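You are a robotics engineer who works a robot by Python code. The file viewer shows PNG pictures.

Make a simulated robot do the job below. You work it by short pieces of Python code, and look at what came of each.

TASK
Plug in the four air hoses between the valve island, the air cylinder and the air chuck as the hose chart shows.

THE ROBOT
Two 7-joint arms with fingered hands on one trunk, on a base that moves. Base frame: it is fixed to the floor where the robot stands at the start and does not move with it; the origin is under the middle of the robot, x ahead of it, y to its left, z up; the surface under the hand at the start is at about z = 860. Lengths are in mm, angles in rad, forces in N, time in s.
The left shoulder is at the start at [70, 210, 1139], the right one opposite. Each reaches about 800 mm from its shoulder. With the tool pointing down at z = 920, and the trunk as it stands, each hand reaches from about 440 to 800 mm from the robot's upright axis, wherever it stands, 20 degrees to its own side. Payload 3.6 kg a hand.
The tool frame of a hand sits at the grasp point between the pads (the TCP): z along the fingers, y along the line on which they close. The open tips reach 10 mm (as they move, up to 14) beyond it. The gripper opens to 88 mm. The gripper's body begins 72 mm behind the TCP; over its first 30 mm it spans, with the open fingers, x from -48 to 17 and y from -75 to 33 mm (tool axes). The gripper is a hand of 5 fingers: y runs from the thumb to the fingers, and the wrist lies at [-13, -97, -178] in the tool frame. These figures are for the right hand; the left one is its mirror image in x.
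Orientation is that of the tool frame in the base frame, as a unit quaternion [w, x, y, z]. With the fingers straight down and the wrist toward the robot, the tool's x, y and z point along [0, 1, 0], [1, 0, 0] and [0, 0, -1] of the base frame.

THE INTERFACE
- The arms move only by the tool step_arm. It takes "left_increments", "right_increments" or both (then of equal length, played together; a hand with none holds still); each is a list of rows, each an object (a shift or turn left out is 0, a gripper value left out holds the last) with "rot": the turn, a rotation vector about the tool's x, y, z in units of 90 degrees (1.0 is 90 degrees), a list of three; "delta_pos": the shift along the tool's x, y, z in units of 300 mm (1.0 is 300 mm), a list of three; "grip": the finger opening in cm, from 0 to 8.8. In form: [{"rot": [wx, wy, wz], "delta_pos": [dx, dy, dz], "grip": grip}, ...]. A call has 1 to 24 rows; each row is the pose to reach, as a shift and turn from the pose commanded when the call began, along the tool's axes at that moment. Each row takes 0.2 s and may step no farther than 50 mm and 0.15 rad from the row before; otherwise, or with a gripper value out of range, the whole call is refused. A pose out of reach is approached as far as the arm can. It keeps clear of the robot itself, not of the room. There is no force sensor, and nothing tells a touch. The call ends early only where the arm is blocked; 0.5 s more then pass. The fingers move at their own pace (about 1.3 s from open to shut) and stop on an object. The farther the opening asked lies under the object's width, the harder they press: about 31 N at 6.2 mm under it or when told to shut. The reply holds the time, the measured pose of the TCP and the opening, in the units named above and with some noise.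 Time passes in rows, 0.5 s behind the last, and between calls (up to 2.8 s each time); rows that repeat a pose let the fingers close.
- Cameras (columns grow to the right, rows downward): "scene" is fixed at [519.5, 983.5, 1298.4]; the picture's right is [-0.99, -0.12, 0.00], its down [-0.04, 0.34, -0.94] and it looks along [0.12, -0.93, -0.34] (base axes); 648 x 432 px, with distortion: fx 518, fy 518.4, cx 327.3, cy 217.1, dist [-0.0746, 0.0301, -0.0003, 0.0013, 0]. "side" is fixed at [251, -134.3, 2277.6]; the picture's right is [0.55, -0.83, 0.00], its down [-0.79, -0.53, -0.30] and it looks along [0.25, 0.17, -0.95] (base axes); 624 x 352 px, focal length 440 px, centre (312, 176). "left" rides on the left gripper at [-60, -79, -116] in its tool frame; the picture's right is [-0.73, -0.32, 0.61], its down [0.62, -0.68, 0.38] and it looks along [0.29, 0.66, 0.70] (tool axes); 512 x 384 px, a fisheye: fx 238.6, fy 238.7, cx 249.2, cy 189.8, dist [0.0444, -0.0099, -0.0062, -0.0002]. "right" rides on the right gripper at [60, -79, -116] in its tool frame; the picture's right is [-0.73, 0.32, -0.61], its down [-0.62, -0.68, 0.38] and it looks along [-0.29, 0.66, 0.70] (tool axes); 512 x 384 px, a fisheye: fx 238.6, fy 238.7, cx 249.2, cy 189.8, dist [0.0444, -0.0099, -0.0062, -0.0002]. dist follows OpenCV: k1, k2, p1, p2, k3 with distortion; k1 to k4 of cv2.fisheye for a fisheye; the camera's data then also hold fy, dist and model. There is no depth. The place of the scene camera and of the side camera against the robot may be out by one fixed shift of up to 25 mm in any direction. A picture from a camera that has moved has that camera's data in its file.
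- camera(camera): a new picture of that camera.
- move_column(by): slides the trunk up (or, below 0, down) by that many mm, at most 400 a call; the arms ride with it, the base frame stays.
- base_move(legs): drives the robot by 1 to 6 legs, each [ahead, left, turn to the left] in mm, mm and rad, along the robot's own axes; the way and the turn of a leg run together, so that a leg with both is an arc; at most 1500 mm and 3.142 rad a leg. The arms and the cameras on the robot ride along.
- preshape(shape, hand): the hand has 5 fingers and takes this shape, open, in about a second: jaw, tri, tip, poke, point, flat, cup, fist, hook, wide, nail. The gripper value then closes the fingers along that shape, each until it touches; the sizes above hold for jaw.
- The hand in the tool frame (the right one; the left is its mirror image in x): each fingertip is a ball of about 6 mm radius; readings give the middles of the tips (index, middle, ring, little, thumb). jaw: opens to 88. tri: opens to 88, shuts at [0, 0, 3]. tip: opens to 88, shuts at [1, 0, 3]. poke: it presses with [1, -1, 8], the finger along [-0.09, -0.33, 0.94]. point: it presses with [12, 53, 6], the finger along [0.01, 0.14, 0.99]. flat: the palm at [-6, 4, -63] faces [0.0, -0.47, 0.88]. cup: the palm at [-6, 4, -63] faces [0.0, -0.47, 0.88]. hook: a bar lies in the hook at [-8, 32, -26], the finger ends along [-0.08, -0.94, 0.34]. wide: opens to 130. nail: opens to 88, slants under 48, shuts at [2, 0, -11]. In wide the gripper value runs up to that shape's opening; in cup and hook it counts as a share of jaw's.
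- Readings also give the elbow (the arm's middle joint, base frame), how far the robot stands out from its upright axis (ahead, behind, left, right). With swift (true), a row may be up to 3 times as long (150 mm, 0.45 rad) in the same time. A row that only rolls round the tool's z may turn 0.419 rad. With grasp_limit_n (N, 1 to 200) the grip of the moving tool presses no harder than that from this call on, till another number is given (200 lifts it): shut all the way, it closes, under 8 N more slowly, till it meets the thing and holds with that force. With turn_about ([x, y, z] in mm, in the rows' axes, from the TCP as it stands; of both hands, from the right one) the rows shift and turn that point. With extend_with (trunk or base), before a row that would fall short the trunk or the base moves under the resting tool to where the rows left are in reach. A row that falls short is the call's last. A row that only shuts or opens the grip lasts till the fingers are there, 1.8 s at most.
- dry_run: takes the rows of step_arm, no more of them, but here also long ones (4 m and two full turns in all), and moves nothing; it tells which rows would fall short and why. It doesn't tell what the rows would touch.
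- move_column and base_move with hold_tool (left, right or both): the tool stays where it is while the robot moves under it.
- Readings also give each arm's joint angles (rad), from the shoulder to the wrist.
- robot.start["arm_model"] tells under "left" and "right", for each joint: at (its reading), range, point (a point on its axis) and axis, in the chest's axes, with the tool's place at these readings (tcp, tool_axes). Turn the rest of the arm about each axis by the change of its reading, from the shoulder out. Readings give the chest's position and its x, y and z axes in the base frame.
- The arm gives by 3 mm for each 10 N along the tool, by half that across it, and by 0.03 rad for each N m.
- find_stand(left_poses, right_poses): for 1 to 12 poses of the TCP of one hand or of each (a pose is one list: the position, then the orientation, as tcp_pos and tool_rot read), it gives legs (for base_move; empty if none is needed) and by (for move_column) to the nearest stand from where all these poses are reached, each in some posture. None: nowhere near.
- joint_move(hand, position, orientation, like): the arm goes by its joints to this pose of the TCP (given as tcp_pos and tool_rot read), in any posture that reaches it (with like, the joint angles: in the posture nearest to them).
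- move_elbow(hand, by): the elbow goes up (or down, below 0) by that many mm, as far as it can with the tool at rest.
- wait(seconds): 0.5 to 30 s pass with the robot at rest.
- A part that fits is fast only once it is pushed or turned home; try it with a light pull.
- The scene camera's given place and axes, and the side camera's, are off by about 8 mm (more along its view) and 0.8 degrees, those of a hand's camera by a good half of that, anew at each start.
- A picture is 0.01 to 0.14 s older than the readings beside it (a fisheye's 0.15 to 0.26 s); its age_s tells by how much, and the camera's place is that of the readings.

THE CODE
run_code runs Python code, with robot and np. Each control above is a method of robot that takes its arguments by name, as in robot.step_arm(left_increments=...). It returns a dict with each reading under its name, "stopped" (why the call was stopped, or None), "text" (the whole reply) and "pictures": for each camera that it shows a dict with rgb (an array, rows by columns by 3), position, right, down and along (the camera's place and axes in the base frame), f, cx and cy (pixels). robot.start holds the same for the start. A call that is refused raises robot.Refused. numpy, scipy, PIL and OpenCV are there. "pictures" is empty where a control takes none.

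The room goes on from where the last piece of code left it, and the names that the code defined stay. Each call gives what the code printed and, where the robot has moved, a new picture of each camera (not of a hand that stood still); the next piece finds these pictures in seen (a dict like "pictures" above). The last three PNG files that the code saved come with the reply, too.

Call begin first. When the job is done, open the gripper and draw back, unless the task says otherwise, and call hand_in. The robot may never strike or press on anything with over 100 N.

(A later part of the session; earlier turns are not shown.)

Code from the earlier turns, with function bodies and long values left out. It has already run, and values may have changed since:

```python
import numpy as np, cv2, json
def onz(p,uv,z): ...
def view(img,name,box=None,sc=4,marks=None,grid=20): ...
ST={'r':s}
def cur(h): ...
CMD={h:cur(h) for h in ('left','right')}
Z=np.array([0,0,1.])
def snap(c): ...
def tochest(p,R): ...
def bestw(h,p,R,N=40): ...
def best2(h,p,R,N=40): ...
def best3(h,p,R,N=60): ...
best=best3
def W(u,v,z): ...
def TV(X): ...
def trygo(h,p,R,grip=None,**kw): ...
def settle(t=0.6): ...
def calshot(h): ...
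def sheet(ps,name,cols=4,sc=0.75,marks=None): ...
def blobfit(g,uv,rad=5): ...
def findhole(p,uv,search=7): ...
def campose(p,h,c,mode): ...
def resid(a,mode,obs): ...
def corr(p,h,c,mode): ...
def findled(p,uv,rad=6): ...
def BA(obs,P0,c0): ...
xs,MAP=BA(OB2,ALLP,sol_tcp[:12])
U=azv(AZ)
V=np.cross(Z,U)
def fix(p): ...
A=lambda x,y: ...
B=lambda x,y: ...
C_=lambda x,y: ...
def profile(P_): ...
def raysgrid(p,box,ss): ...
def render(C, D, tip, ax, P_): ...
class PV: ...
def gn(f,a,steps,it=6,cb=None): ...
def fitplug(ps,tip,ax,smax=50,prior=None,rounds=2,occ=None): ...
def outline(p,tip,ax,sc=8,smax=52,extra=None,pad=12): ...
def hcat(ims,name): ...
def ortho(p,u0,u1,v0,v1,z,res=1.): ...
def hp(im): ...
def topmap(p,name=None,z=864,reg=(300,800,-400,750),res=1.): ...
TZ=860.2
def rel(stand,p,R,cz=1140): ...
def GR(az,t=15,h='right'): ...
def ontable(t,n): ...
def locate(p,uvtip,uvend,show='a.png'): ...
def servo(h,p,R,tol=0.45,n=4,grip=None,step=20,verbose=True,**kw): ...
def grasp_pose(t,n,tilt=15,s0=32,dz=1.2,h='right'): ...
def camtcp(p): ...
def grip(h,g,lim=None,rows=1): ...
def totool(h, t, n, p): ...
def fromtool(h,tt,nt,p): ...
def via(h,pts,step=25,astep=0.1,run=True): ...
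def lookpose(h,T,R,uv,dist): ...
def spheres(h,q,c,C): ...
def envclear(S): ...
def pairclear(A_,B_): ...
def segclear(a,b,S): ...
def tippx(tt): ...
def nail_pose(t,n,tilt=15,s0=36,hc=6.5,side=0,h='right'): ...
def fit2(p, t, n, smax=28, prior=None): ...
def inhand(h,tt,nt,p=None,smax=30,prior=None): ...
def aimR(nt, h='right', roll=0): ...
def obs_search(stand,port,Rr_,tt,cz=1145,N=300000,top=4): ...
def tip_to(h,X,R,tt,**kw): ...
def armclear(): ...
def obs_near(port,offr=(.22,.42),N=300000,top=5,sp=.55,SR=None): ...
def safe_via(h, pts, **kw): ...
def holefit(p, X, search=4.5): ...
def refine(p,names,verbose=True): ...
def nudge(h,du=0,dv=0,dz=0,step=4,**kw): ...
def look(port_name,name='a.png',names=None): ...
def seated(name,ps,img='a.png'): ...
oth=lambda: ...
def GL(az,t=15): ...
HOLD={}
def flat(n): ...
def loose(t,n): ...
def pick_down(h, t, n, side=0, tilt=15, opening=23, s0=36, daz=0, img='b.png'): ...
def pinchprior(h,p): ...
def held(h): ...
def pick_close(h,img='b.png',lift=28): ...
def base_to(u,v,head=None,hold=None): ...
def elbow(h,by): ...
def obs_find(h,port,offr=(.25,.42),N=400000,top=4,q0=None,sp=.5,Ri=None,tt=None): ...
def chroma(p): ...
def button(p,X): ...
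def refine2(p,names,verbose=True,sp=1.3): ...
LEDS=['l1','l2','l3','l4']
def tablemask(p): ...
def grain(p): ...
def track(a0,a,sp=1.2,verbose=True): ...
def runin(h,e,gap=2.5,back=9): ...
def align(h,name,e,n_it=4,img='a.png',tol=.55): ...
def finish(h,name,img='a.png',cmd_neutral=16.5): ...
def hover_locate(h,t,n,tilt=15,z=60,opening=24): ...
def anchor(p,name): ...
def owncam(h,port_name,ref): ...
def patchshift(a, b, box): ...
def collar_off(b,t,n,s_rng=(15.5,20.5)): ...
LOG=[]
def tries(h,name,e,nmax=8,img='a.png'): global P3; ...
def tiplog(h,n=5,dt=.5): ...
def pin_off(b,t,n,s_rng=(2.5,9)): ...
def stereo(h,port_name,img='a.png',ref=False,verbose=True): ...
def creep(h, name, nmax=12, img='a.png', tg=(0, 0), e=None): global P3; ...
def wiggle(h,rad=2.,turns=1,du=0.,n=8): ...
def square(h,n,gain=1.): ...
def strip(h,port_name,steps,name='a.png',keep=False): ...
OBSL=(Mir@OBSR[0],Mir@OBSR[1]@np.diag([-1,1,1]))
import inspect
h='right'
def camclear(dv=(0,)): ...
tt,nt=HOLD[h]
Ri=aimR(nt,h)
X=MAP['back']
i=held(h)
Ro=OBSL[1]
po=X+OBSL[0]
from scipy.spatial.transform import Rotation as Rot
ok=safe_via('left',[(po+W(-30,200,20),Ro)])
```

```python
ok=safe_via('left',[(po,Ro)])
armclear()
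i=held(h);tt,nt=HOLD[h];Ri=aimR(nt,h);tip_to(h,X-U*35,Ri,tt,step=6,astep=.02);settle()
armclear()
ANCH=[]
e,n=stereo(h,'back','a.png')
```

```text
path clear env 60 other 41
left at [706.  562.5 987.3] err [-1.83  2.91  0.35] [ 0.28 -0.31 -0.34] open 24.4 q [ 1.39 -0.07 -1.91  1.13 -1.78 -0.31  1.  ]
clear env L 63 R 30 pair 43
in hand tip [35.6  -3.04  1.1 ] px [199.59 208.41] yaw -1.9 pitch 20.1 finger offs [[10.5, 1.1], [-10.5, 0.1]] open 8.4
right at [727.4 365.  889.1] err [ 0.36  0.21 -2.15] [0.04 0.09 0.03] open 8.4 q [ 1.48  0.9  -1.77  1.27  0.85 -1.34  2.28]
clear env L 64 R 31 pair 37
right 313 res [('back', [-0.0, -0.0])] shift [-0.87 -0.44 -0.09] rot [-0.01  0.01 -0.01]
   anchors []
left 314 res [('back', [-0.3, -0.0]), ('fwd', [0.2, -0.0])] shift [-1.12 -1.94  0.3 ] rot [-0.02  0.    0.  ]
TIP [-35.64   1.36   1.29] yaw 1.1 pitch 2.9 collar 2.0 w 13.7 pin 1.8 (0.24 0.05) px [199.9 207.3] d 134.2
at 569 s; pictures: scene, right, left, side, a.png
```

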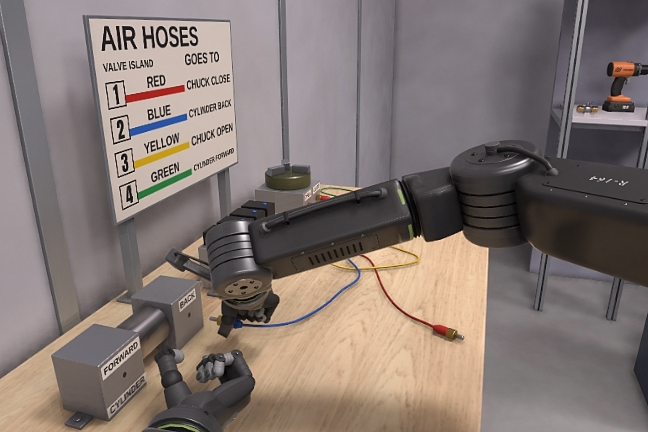

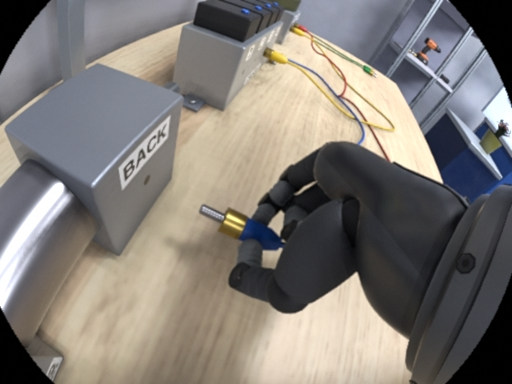

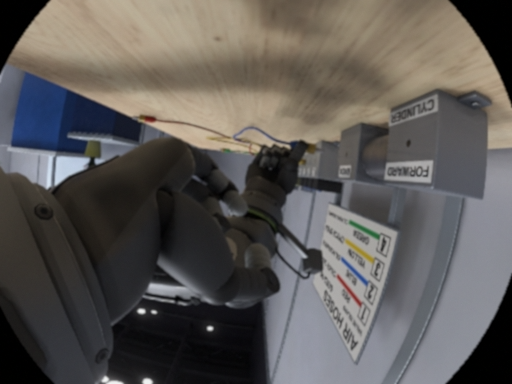

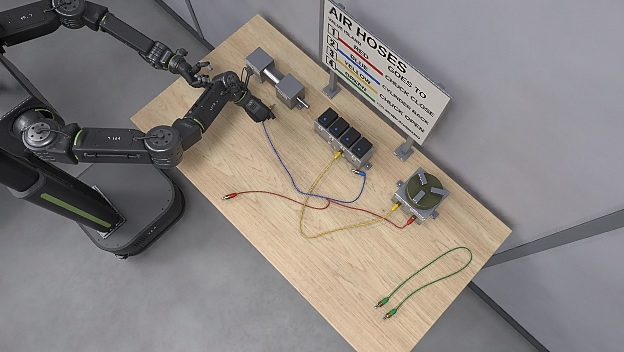

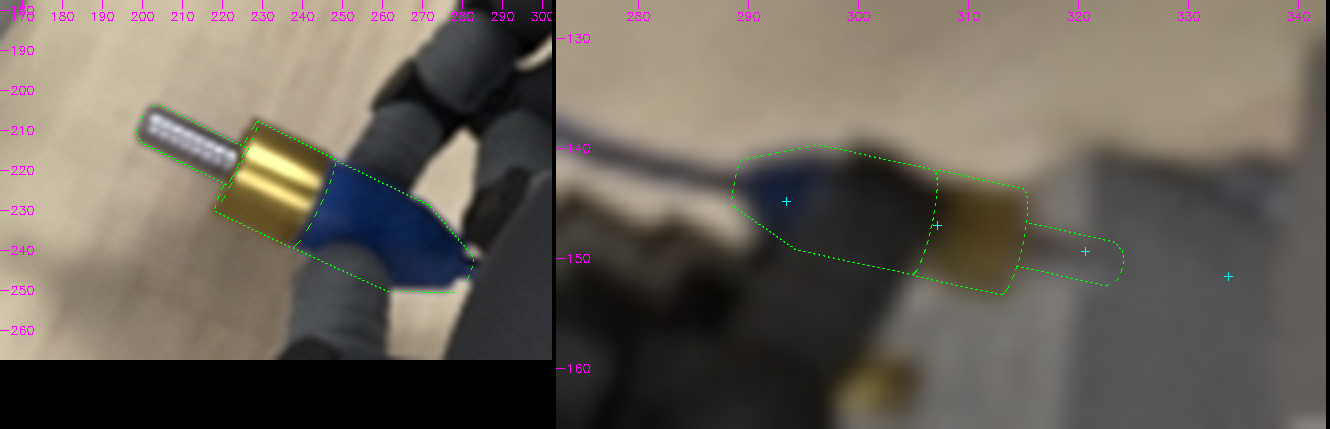

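```python
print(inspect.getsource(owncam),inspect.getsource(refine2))
square(h,n,0.8);settle()
e,n=stereo(h,'back','a.png')
```

```text
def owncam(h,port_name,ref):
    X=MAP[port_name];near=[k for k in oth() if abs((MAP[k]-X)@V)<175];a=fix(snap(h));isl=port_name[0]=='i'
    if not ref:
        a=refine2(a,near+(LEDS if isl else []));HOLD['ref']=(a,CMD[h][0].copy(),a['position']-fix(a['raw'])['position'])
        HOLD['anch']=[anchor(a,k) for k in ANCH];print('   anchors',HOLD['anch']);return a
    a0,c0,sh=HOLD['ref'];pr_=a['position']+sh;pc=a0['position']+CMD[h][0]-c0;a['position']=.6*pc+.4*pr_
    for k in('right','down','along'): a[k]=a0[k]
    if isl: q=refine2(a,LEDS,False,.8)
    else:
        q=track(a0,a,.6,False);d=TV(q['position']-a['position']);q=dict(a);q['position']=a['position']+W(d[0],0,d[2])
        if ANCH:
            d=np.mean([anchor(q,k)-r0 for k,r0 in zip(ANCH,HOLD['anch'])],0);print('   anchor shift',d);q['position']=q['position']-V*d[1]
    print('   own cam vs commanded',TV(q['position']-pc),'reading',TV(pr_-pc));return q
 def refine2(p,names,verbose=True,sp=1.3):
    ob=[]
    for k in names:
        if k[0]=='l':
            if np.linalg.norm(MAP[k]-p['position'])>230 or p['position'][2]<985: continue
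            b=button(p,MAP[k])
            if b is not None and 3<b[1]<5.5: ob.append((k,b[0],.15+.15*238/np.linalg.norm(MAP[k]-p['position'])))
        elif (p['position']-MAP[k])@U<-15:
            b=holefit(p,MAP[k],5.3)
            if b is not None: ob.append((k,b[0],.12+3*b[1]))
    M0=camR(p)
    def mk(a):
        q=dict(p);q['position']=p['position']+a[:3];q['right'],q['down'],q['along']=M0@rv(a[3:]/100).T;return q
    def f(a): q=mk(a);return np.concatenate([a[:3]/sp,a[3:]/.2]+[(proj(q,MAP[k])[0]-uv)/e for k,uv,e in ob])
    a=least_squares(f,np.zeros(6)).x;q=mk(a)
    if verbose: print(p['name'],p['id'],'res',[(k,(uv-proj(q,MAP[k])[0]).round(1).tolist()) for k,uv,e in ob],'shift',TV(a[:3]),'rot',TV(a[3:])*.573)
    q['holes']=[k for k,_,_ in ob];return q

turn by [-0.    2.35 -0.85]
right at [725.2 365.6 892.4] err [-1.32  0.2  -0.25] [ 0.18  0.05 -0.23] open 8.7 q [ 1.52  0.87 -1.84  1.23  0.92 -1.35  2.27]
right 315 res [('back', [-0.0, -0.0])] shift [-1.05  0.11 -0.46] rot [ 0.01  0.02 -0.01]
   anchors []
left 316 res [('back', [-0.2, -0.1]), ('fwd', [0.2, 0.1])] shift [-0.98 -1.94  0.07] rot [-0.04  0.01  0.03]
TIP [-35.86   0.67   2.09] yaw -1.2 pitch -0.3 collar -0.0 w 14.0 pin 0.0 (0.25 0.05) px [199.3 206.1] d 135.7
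at 570 s; pictures: scene, side, a.png
```

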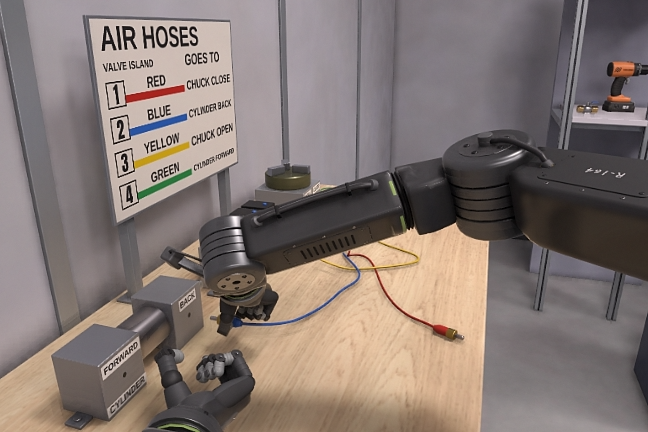

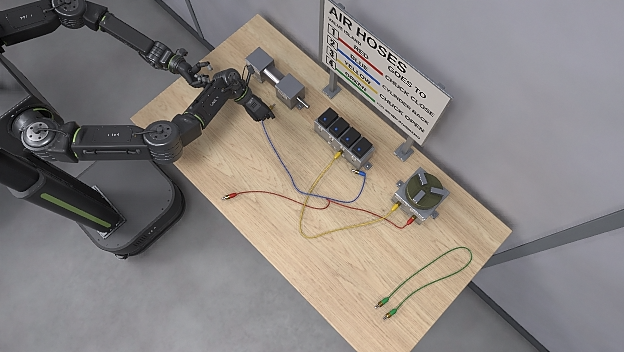

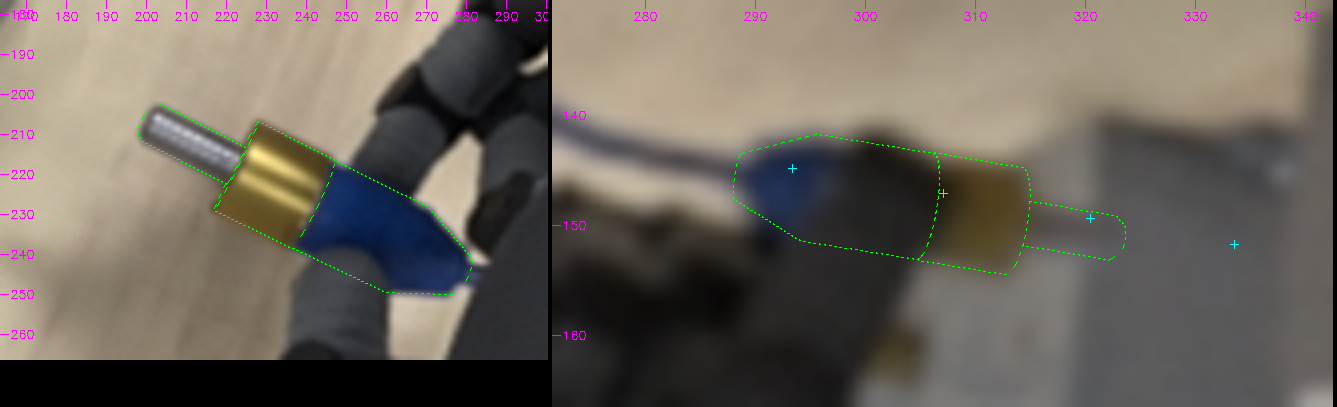

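```python
runin(h,e,5,9);settle()
ok=creep(h,'back');print(ok)
armclear()
```

```text
TIP [-3.01  0.82  0.16] yaw -0.5 pitch 1.1 collar 1.1 w 14.0 pin 1.3 (0.27 0.05) px [199.3 205.8] d 133.9
TIP [-2.25  0.08 -0.4 ] yaw -0.5 pitch 1.3 collar 0.5 w 14.2 pin 0.4 (0.30 0.05) px [199.2 205.7] d 134.7
TIP [4.55 2.33 0.53] yaw 1.7 pitch 1.8 collar 2.4 w 14.2 pin 2.3 (0.33 0.04) px [198.8 208. ] d 132.1
IN
True
clear env L 63 R 18 pair 42
at 577 s; pictures: scene, right, side, a.png
```

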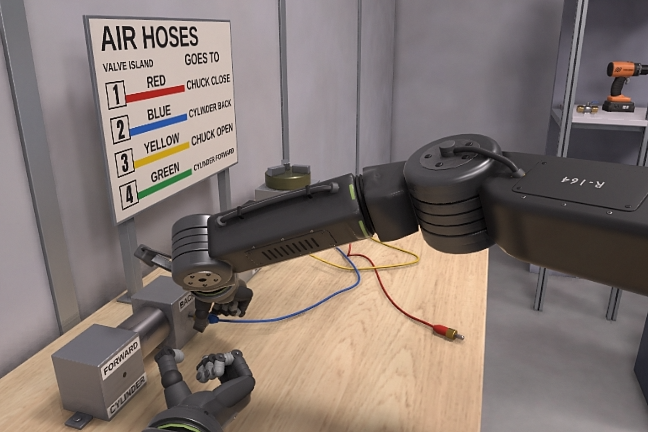

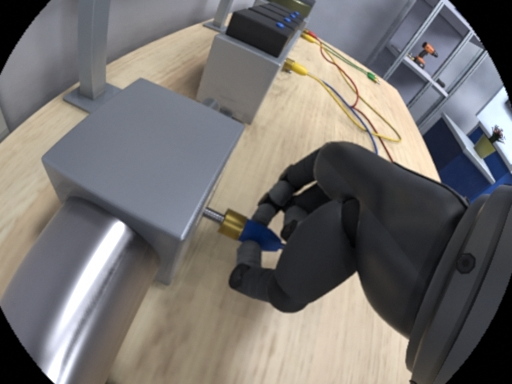

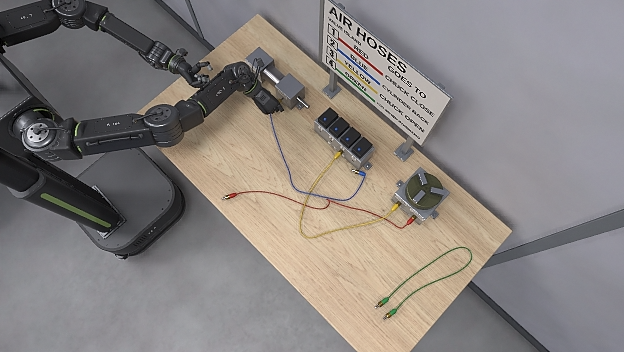

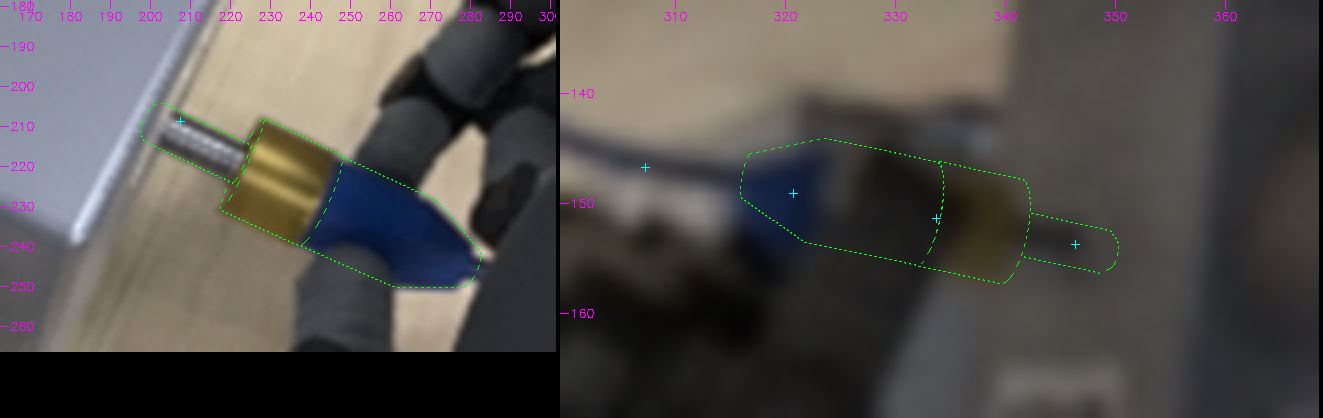

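```python
strip(h,'back',[None,4])
```

```text
cmd U 5.5 lag -0.1 err [-0.54  0.38 -1.13] open 8.8
cmd U 9.5 lag -1.3 err [-0.91 -0.59 -0.43] open 8.8
at 579 s; pictures: scene, side, a.png
```

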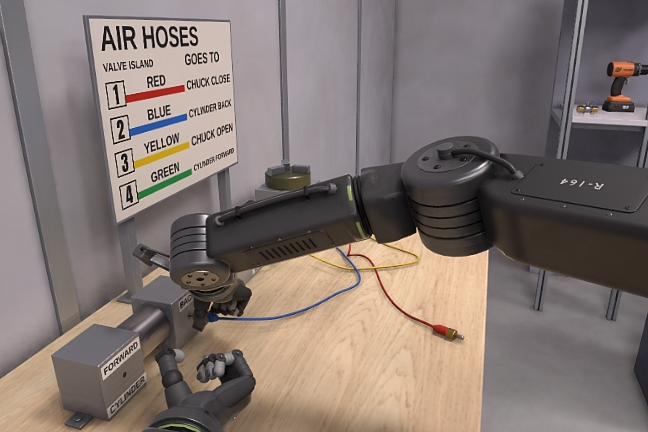

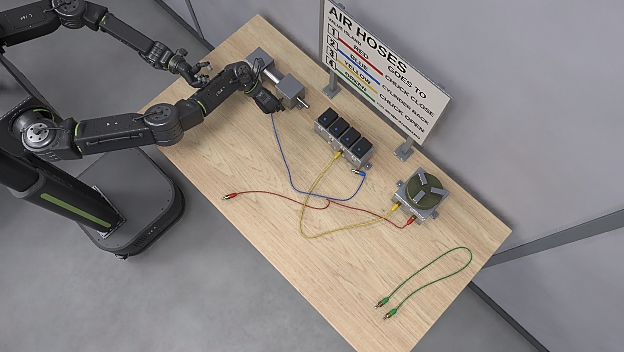

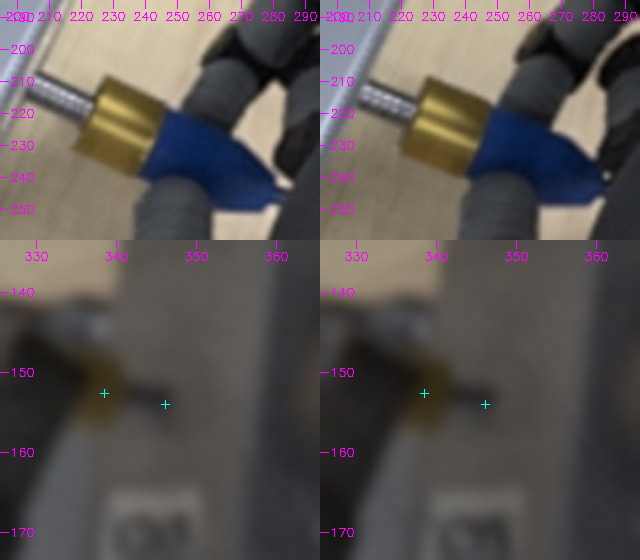

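```python
e,n=stereo(h,'back','a.png',ref=True)
a=snap(h);b=snap('left')
rgb=np.clip(b['rgb'].astype(float)*2.2,0,255).astype(np.uint8)
hcat([view(a['rgb'],None,(185,180,265,250),9,None,10),view(rgb,None,(322,135,362,170),18,None,10)],'b.png')
print(LOG)
```

```text
TIP [6.1  2.29 0.13] yaw 3.6 pitch 0.3 collar 1.6 w 13.9 pin 1.0 (0.27 0.06) px [199.4 209.6] d 132.7
[('left', 'open', array([-0.83,  0.74,  0.06]), array([ 1.82, -0.15,  1.51])), ('left', 'open', array([-1.94, -0.32, -0.02]), array([ 1.73, -0.8 , -0.01])), ('left', 'open', array([-2.34, -0.07,  0.25]), array([4.16, 0.82, 0.25])), ('right', 'back', array([-2.25,  0.08, -0.4 ]), array([4.55, 2.33, 0.53]))]
at 579 s; pictures: a.png, b.png
```

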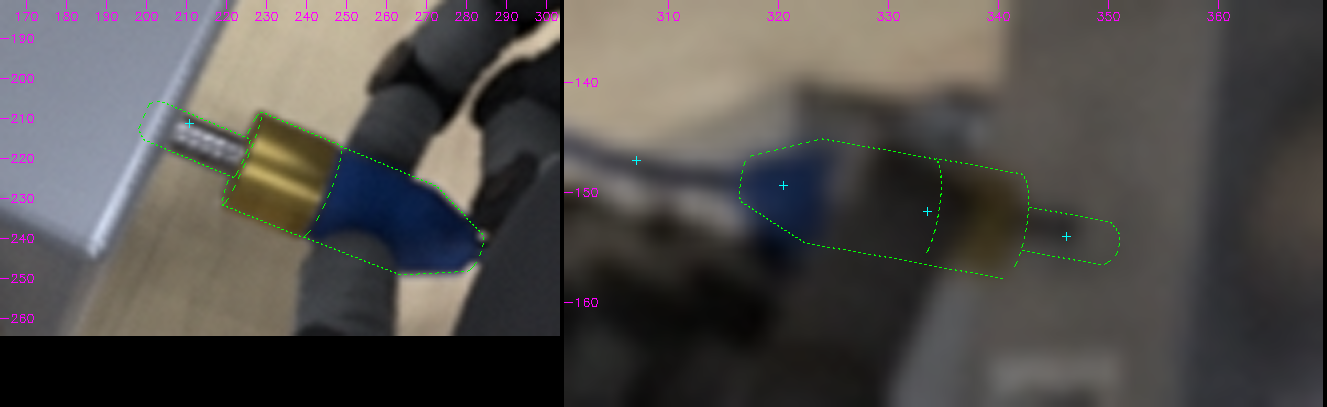

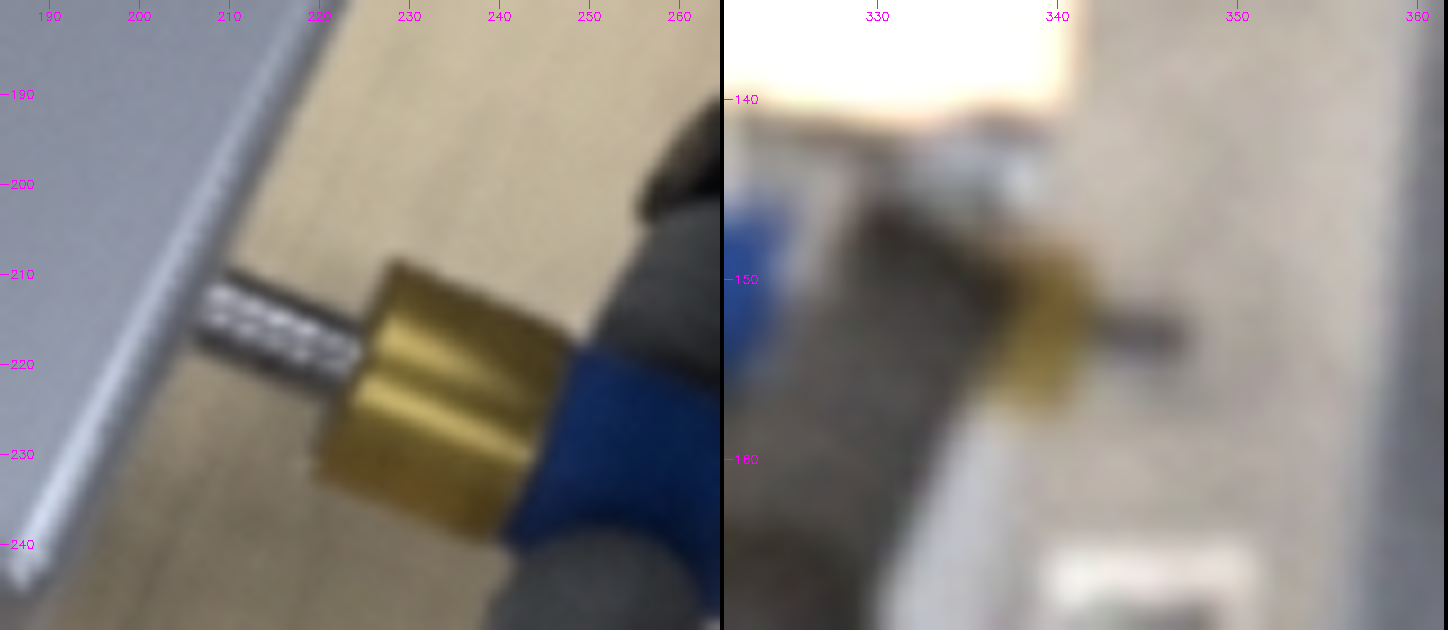

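```python
nudge(h,0,2,0,step=1,verbose=False);settle(.5)
grip(h,0,20,2)
e,n=stereo(h,'back','b.png',ref=True)
strip(h,'back',[None,4,3])
```

```text
grip None 8.2 [[3.1, 8.4, -10.3], [-6.6, -1.8, -49.4], [3.7, -12.1, -12.0]] err [-0.21  0.28 -1.13]
TIP [10.22  0.29  0.61] yaw -4.2 pitch 3.0 collar 1.5 w 13.0 pin 2.3 (0.08 0.09) px [201.8 202.6] d 134.2
cmd U 9.5 lag 0.5 err [-0.21  0.28 -1.13] open 8.2
cmd U 13.5 lag -0.7 err [-0.36 -0.76  0.27] open 8.3
cmd U 16.5 lag -2.6 err [-2.61 -1.03 -0.53] open 7.7
at 584 s; pictures: scene, right, side, b.png, a.png
```

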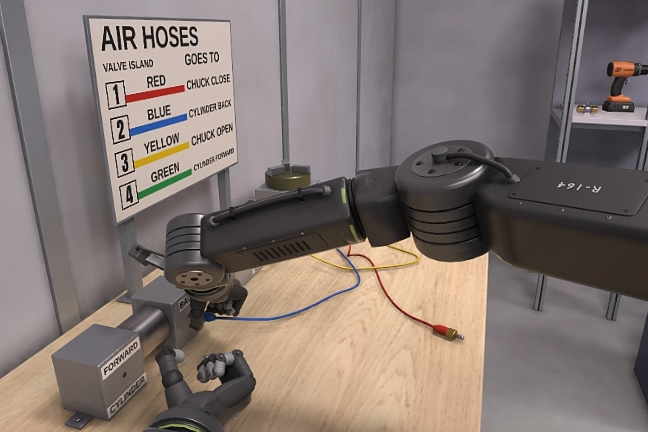

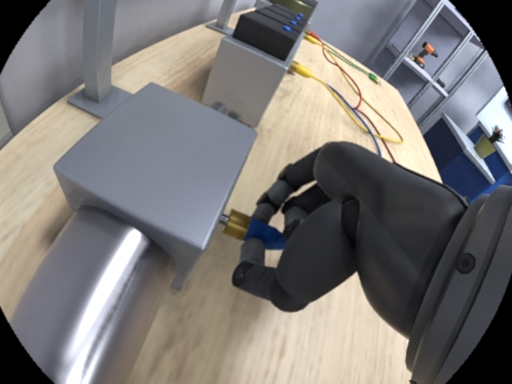

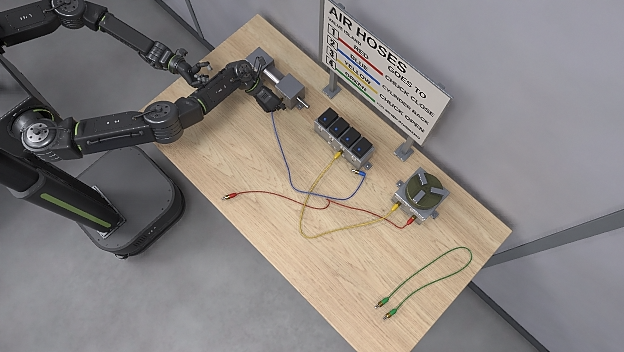

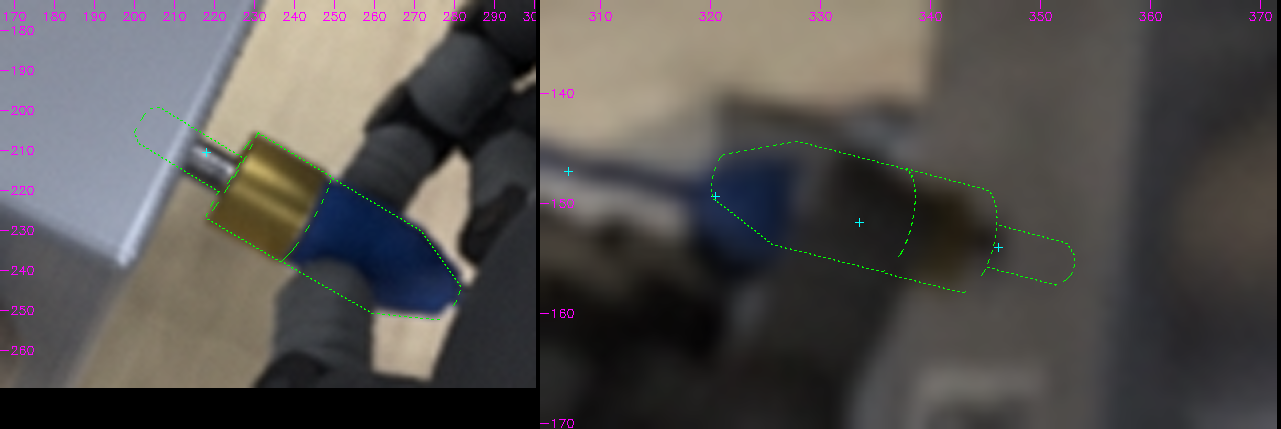

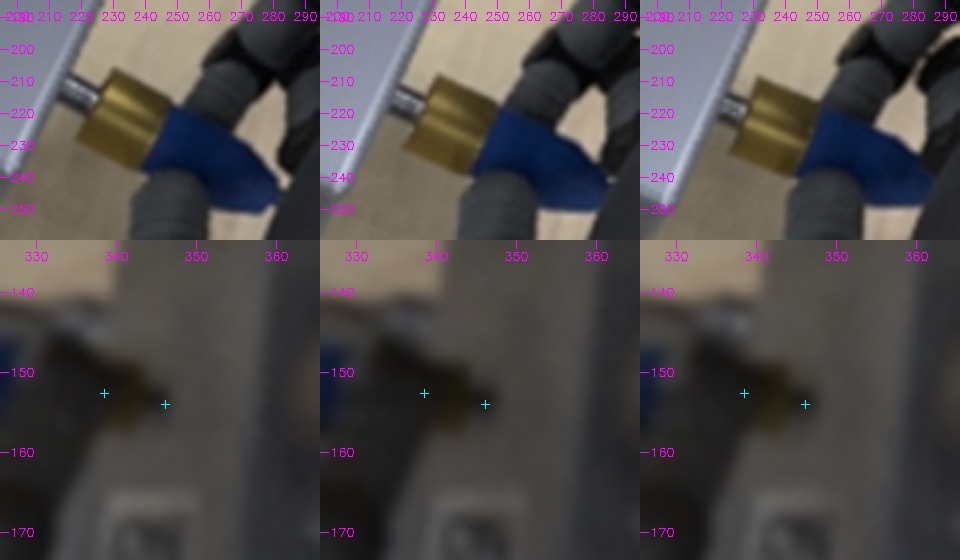

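```python
grip(h,0,24,2)
strip(h,'back',[None,(2.5,0.7,0),2.0])
```

```text
grip None 7.7 [[2.8, 7.9, -10.6], [-6.8, -1.3, -49.8], [1.9, -10.8, -12.3]] err [-2.28 -0.57 -0.63]
cmd U 16.5 lag -2.3 err [-2.28 -0.57 -0.63] open 7.7
cmd U 19.0 lag -2.7 err [-3.15 -1.28  0.57] open 7.6
cmd U 21.0 lag -2.4 err [-2.18 -0.85 -1.53] open 7.6
at 586 s; pictures: scene, right, side, a.png
```

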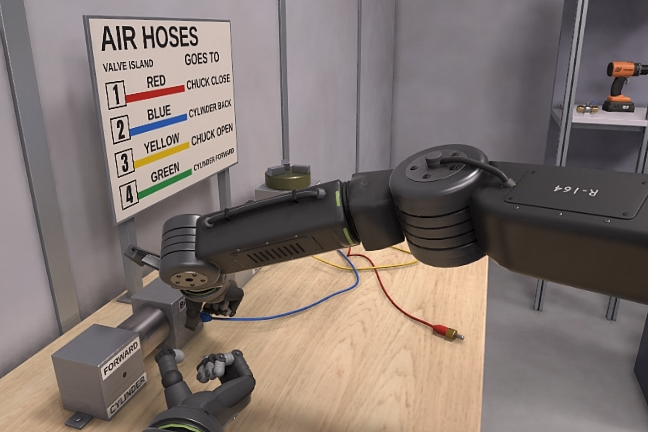

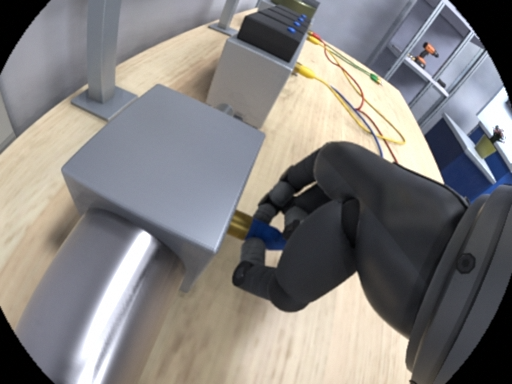

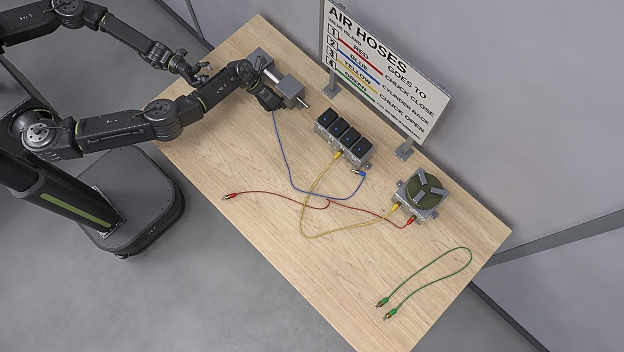

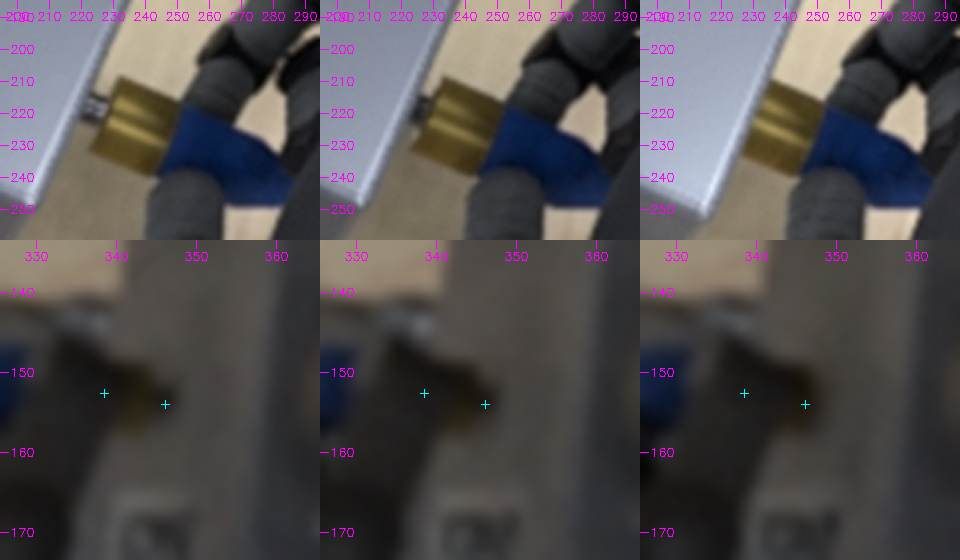

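```python
strip(h,'back',[None,2.0],'b.png')
finish(h,'back','a.png',17)
```

```text
cmd U 21.0 lag -2.4 err [-2.18 -0.85 -1.53] open 7.6
cmd U 23.0 lag -4.0 err [-3.82 -1.19 -1.03] open 7.6
grip None 7.7 [[2.7, 8.7, -9.9], [-6.8, -1.3, -49.8], [3.8, -13.4, -12.2]] err [-0.83 -0.81 -1.03]
cmd U 17.0 lag -0.4 err [-0.83 -0.81 -1.03] open 7.7
cmd U 12.0 lag 1.9 err [ 2.6   0.02 -0.73] open 8.2
grip None 25.9 [[0.9, 19.2, -10.9], [-6.6, -2.5, -40.5], [1.6, -20.3, -11.7]] err [-0.08  0.56 -1.03]
right collar gap -1.75 mm
left collar gap -0.25 mm
at 597 s; pictures: scene, right, side, b.png, a.png
```

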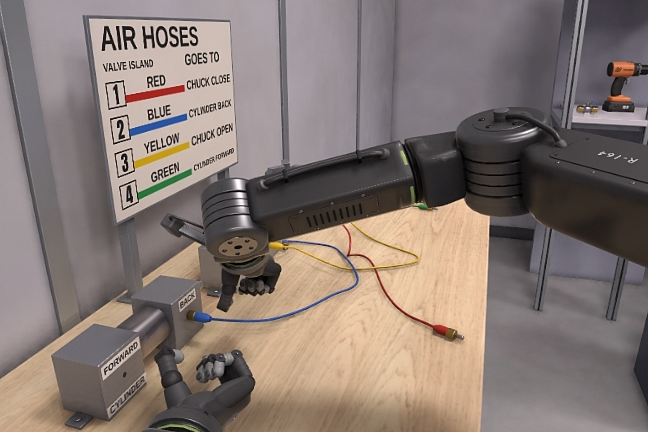

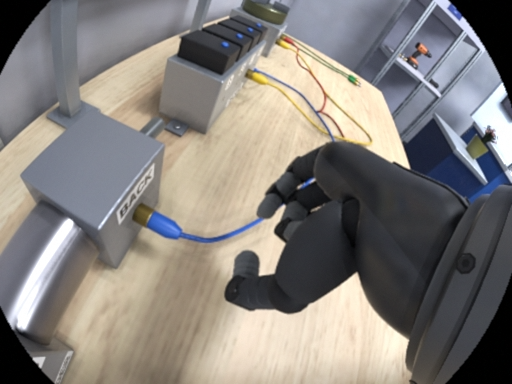

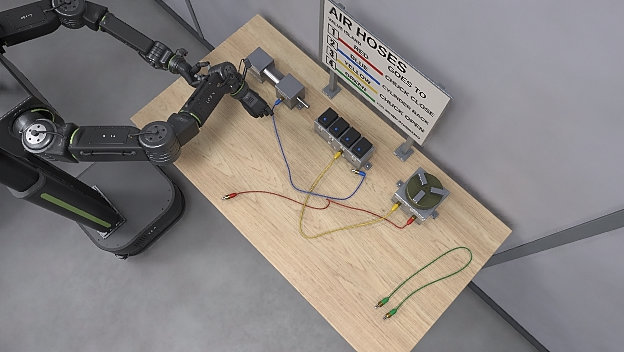

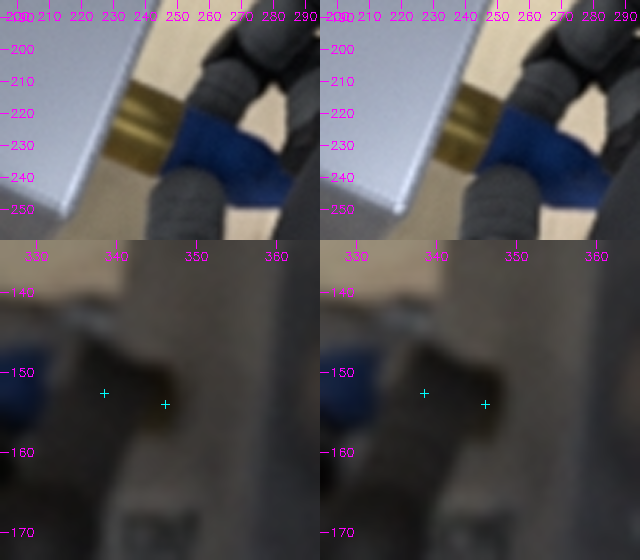

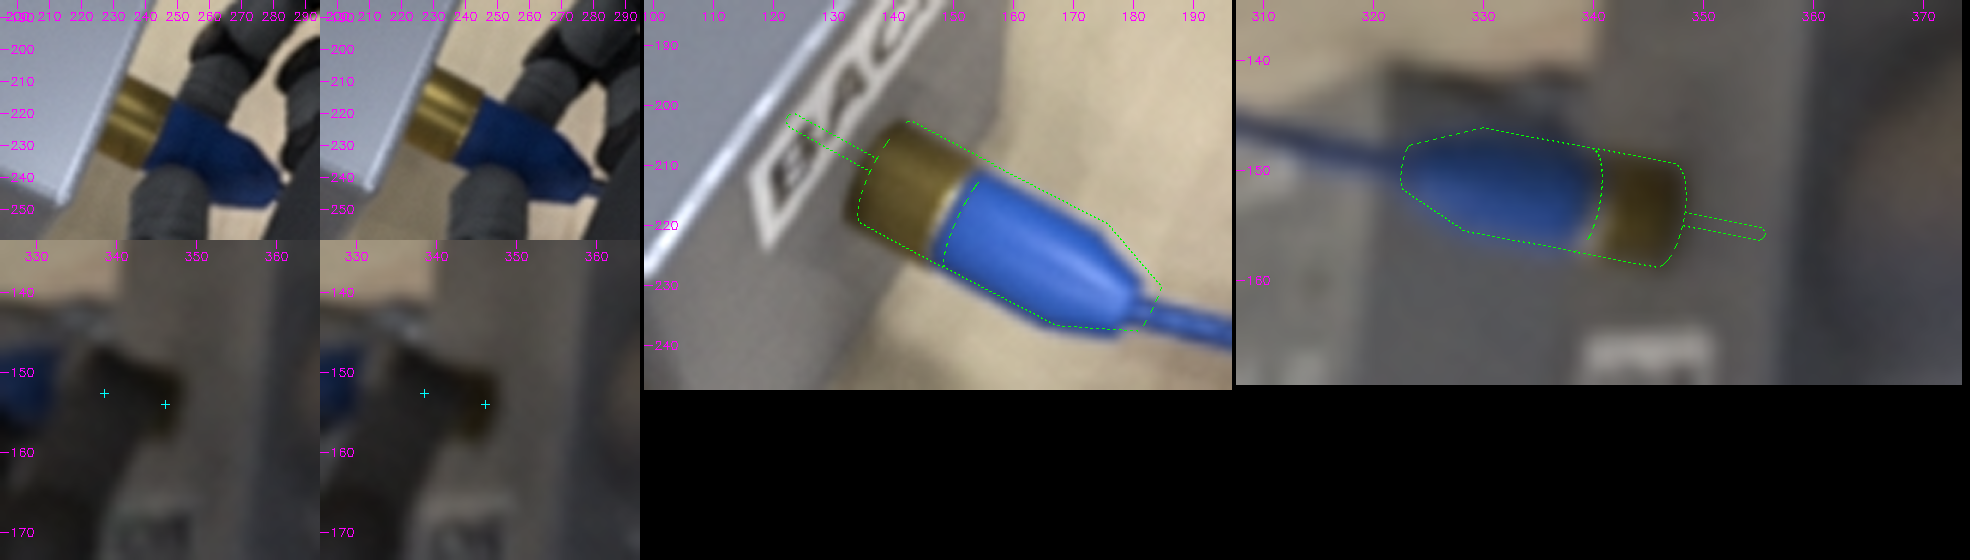

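```python
safe_via('left',[(W(560,1000,1020),Ro)])
safe_via(h,[(W(580,500,1000),GR(45,20)),(W(590,500,1010),GR(95,20))])
print(camclear(np.arange(0,-420,-20)))
base_to(30,560)
armclear()
topmap(snap('side'),'a.png')
```

```text
path clear env 62 other 78
left at [ 726.5  886.8 1019.8] err [-1.12  1.26 -0.2 ] [ 0.22 -0.11 -0.2 ] open 24.4 q [ 1.73  0.88 -2.24  1.89 -2.23 -0.55  1.32]
path clear env 69 other 343
right at [ 668.3  389.3 1009.6] err [-0.65  1.22 -0.4 ] [ 0.21 -0.14  0.28] open 26.1 q [ 1.72  1.29 -1.72  1.29  2.04 -0.96 -0.12]
[64, 432]
base None U,V 29 556 head -11.1 chest z 1158.5 L [ 557.5   601.17 1019.8 ] R [ 587.88  103.42 1009.1 ]
clear env L 94 R 112 pair 459
at 608 s; pictures: scene, right, left, side, a.png
```

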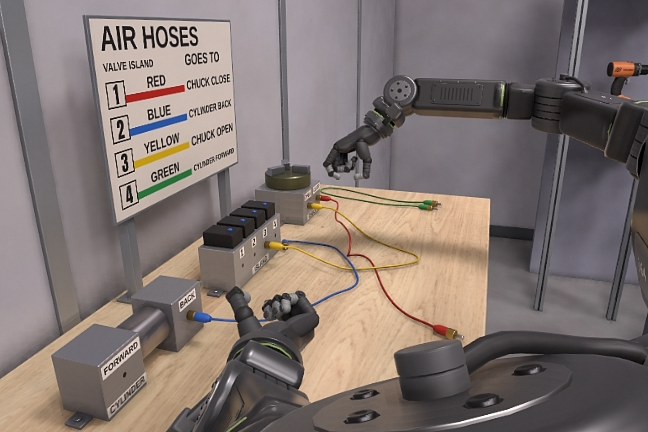

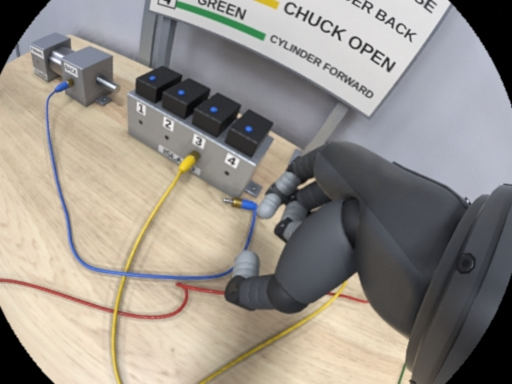

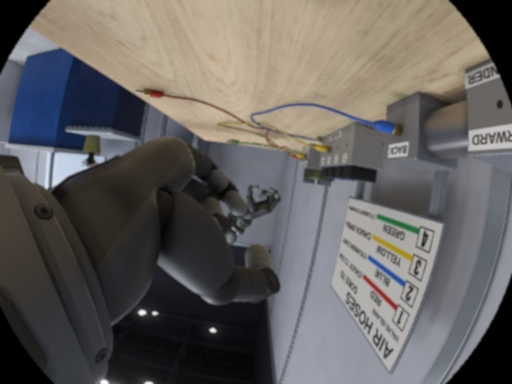

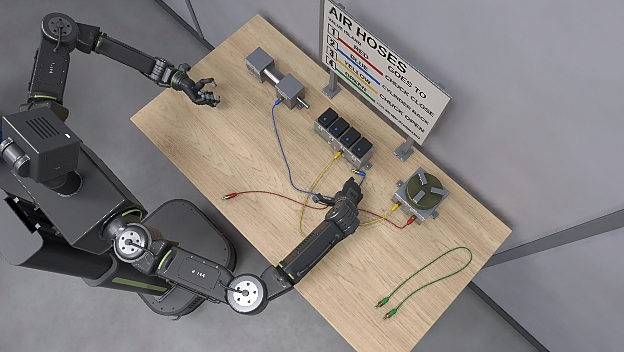

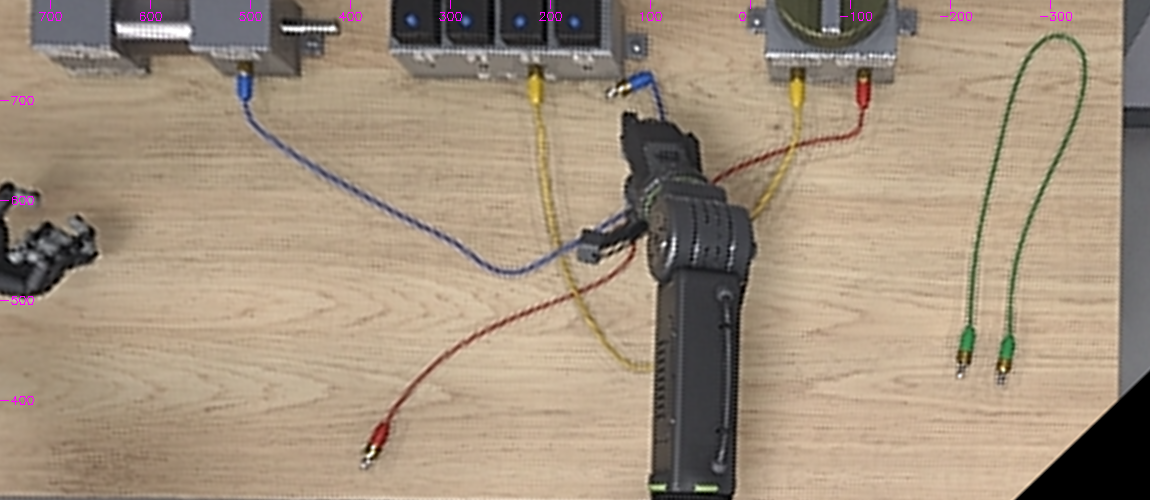

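```python
g0=refine2(fix(snap(h)),['i1','i2','i4']+LEDS)
tb1,nb1=locate(g0,(224,200),(257,208),None)
safe_via(h,[(W(700,80,950),GR(92,20))],need=5);grip(h,22);settle()
g1=refine2(fix(snap(h)),['i1','i2','i4']+LEDS);t1,n1=fit2(g1,tb1,nb1,50,loose);print(TV(t1),np.degrees(np.arctan2(n1@V,n1@U)))
hcat([view(g1['rgb'],None,(150,130,350,330),4,None,10),outline(g1,t1,n1,6,pad=25)],'a.png')
```

```text
right 356 res [('i1', [0.0, -0.0]), ('i2', [0.0, -0.0]), ('i4', [-0.1, 0.0])] shift [-0.49  0.57  0.27] rot [0.01 0.01 0.05]
tip [705.09 148.34 867.19] az 113.0288808962421 pitch -0.034323955692667094
path clear env 23 other 458
NO right hand would fall short: row 6 (row 6: the arm is stretched; short by 17.0 mm and 0.0 rad; no clear posture reaches the last pose from here; it does with the base 100.0 mm ahead and 0.0 to the left; it does with the tool turned by [-0.07, -0.489, -0.175] rad about the base axes; with extend_with the robot looks for a place from which the rows are in reach)
grip None 21.2 [[2.1, 17.6, -10.1], [-7.6, -4.5, -39.8], [1.6, -17.7, -10.5]] err [-0.54  1.33  1.2 ]
right 357 res [('i1', [0.0, 0.0]), ('i2', [-0.0, -0.0]), ('i4', [-0.0, -0.0])] shift [-0.71 -0.86 -0.82] rot [-0.04  0.05 -0.01]
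[705.08 148.33 867.19] 113.0288808962421
at 610 s; pictures: scene, right, side, a.png
```

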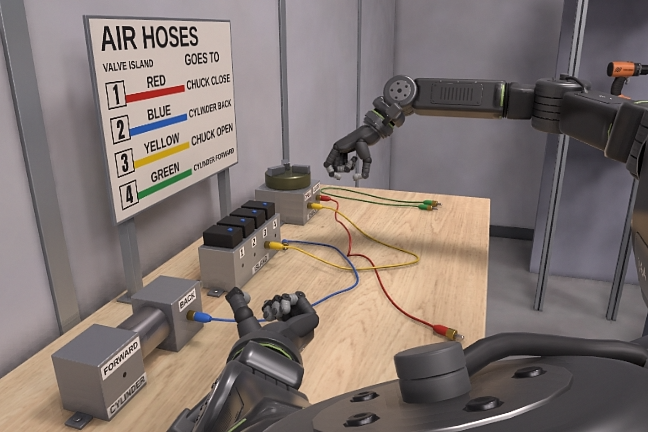

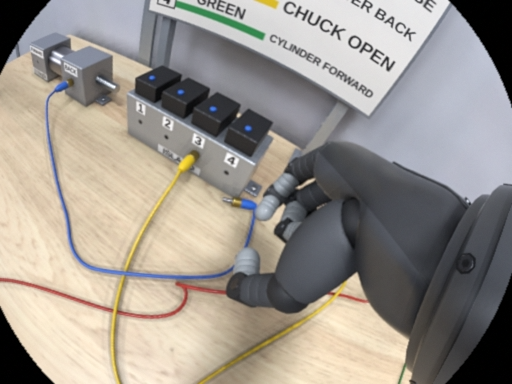

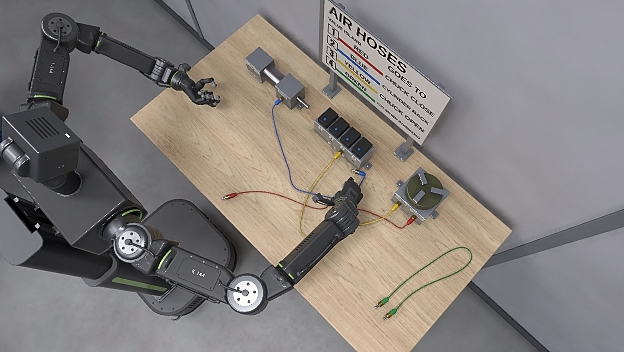

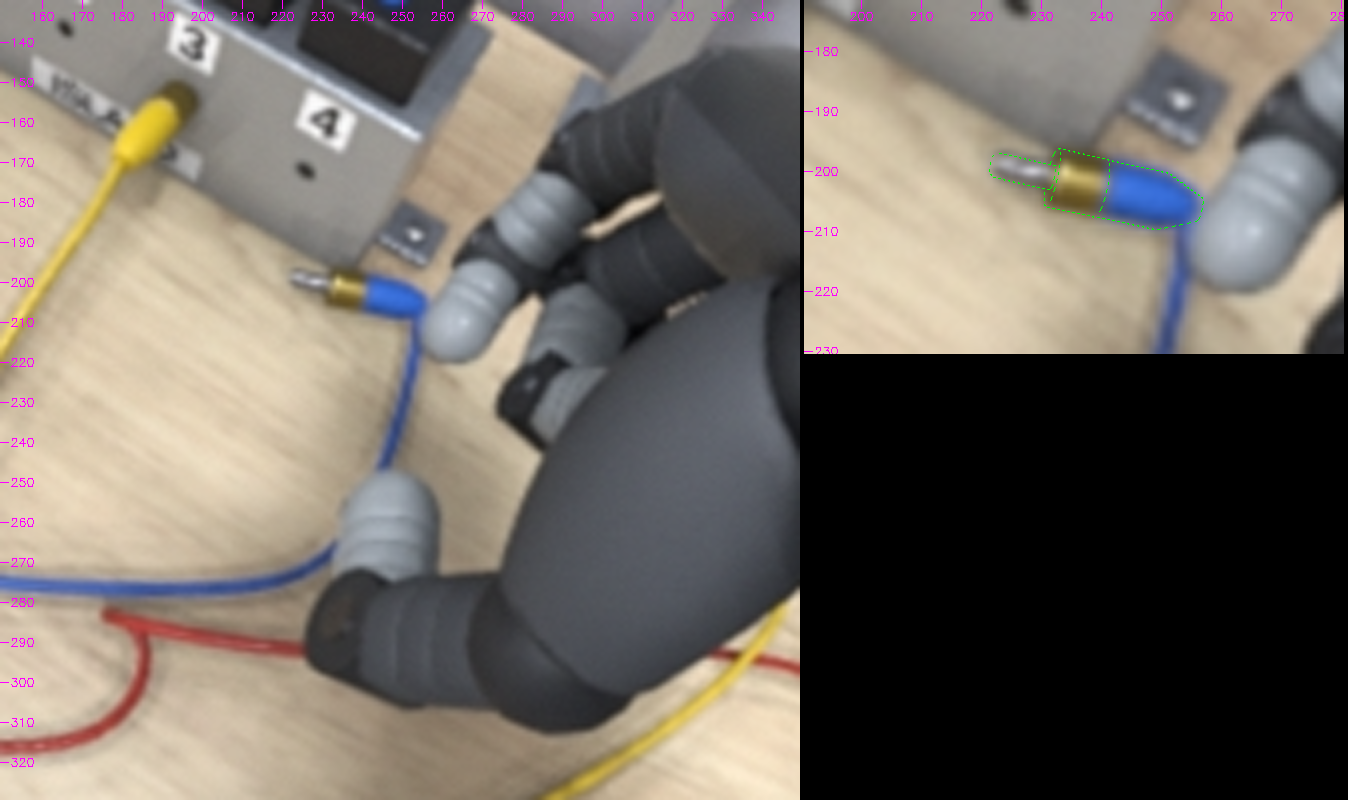

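```python
for uv in [(244,188),(250,179),(261,185),(256,196)]: print(TV(onz(g1,uv,TZ+3)))
print('corner',TV(onz(g1,(237.5,196),TZ)))
print([ (sv,round(best(h,*rel((30,sv),W(719,113,z),GR(88,20)))[0],2)) for sv in (400,440,480,520) for z in (857,930)])
base_to(30,450)
safe_via(h,[(W(700,80,1000),GR(88,20)),(W(712,105,925),GR(88,20))],need=0);settle()
g1=refine2(fix(snap(h)),['i1','i2','i4']+LEDS);t1,n1=fit2(g1,tb1,nb1,50,loose);print(TV(t1),np.degrees(np.arctan2(n1@V,n1@U)))
for_ft=[TV(cur(h)[0]+cur(h)[1]@np.array(x)) for x in ST['r']['right_fingertips']];print(for_ft)
hcat([view(g1['rgb'],None,(150,130,350,330),4,None,10),outline(g1,t1,n1,6,pad=25)],'a.png')
```

```text
[746.67 130.52 863.2 ]
[769.16 130.28 863.2 ]
[770.17 110.52 863.2 ]
[745.21 108.72 863.2 ]
corner [729.36 132.34 860.2 ]
[(400, np.float64(0.81)), (400, np.float64(0.74)), (440, np.float64(0.8)), (440, np.float64(0.71)), (480, np.float64(0.72)), (480, np.float64(0.69)), (520, np.float64(0.46)), (520, np.float64(0.6))]
base None U,V 28 448 head -10.7 chest z 1160.1 L [ 558.36  495.46 1019.3 ] R [ 589.57   -3.56 1010.1 ]
path clear env 13 other 338
right at [718.9 -21.5 923.3] err [-0.46  0.74 -1.7 ] [-0.28 -0.04 -0.05] open 21.5 q [ 1.5   0.83 -1.7   0.98  1.89 -0.7   0.14]
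right 358 res [('i1', [-0.2, -0.1]), ('i2', [-0.3, -0.2]), ('i4', [0.1, -0.1]), ('l1', [0.0, 0.2]), ('l2', [0.2, 0.2]), ('l3', [0.2, 0.2]), ('l4', [0.3, 0.2])] shift [-0.32  1.7   0.48] rot [-0.09 -0.04 -0.02]
[704.6  148.13 866.91] 113.78035691171706
[array([728.94, 103.59, 933.75]), array([707.35,  85.84, 957.45]), array([704.29,  70.48, 959.98]), array([702.39,  59.37, 961.49]), array([693.64, 104.24, 933.89])]
at 615 s; pictures: scene, right, left, side, a.png
```

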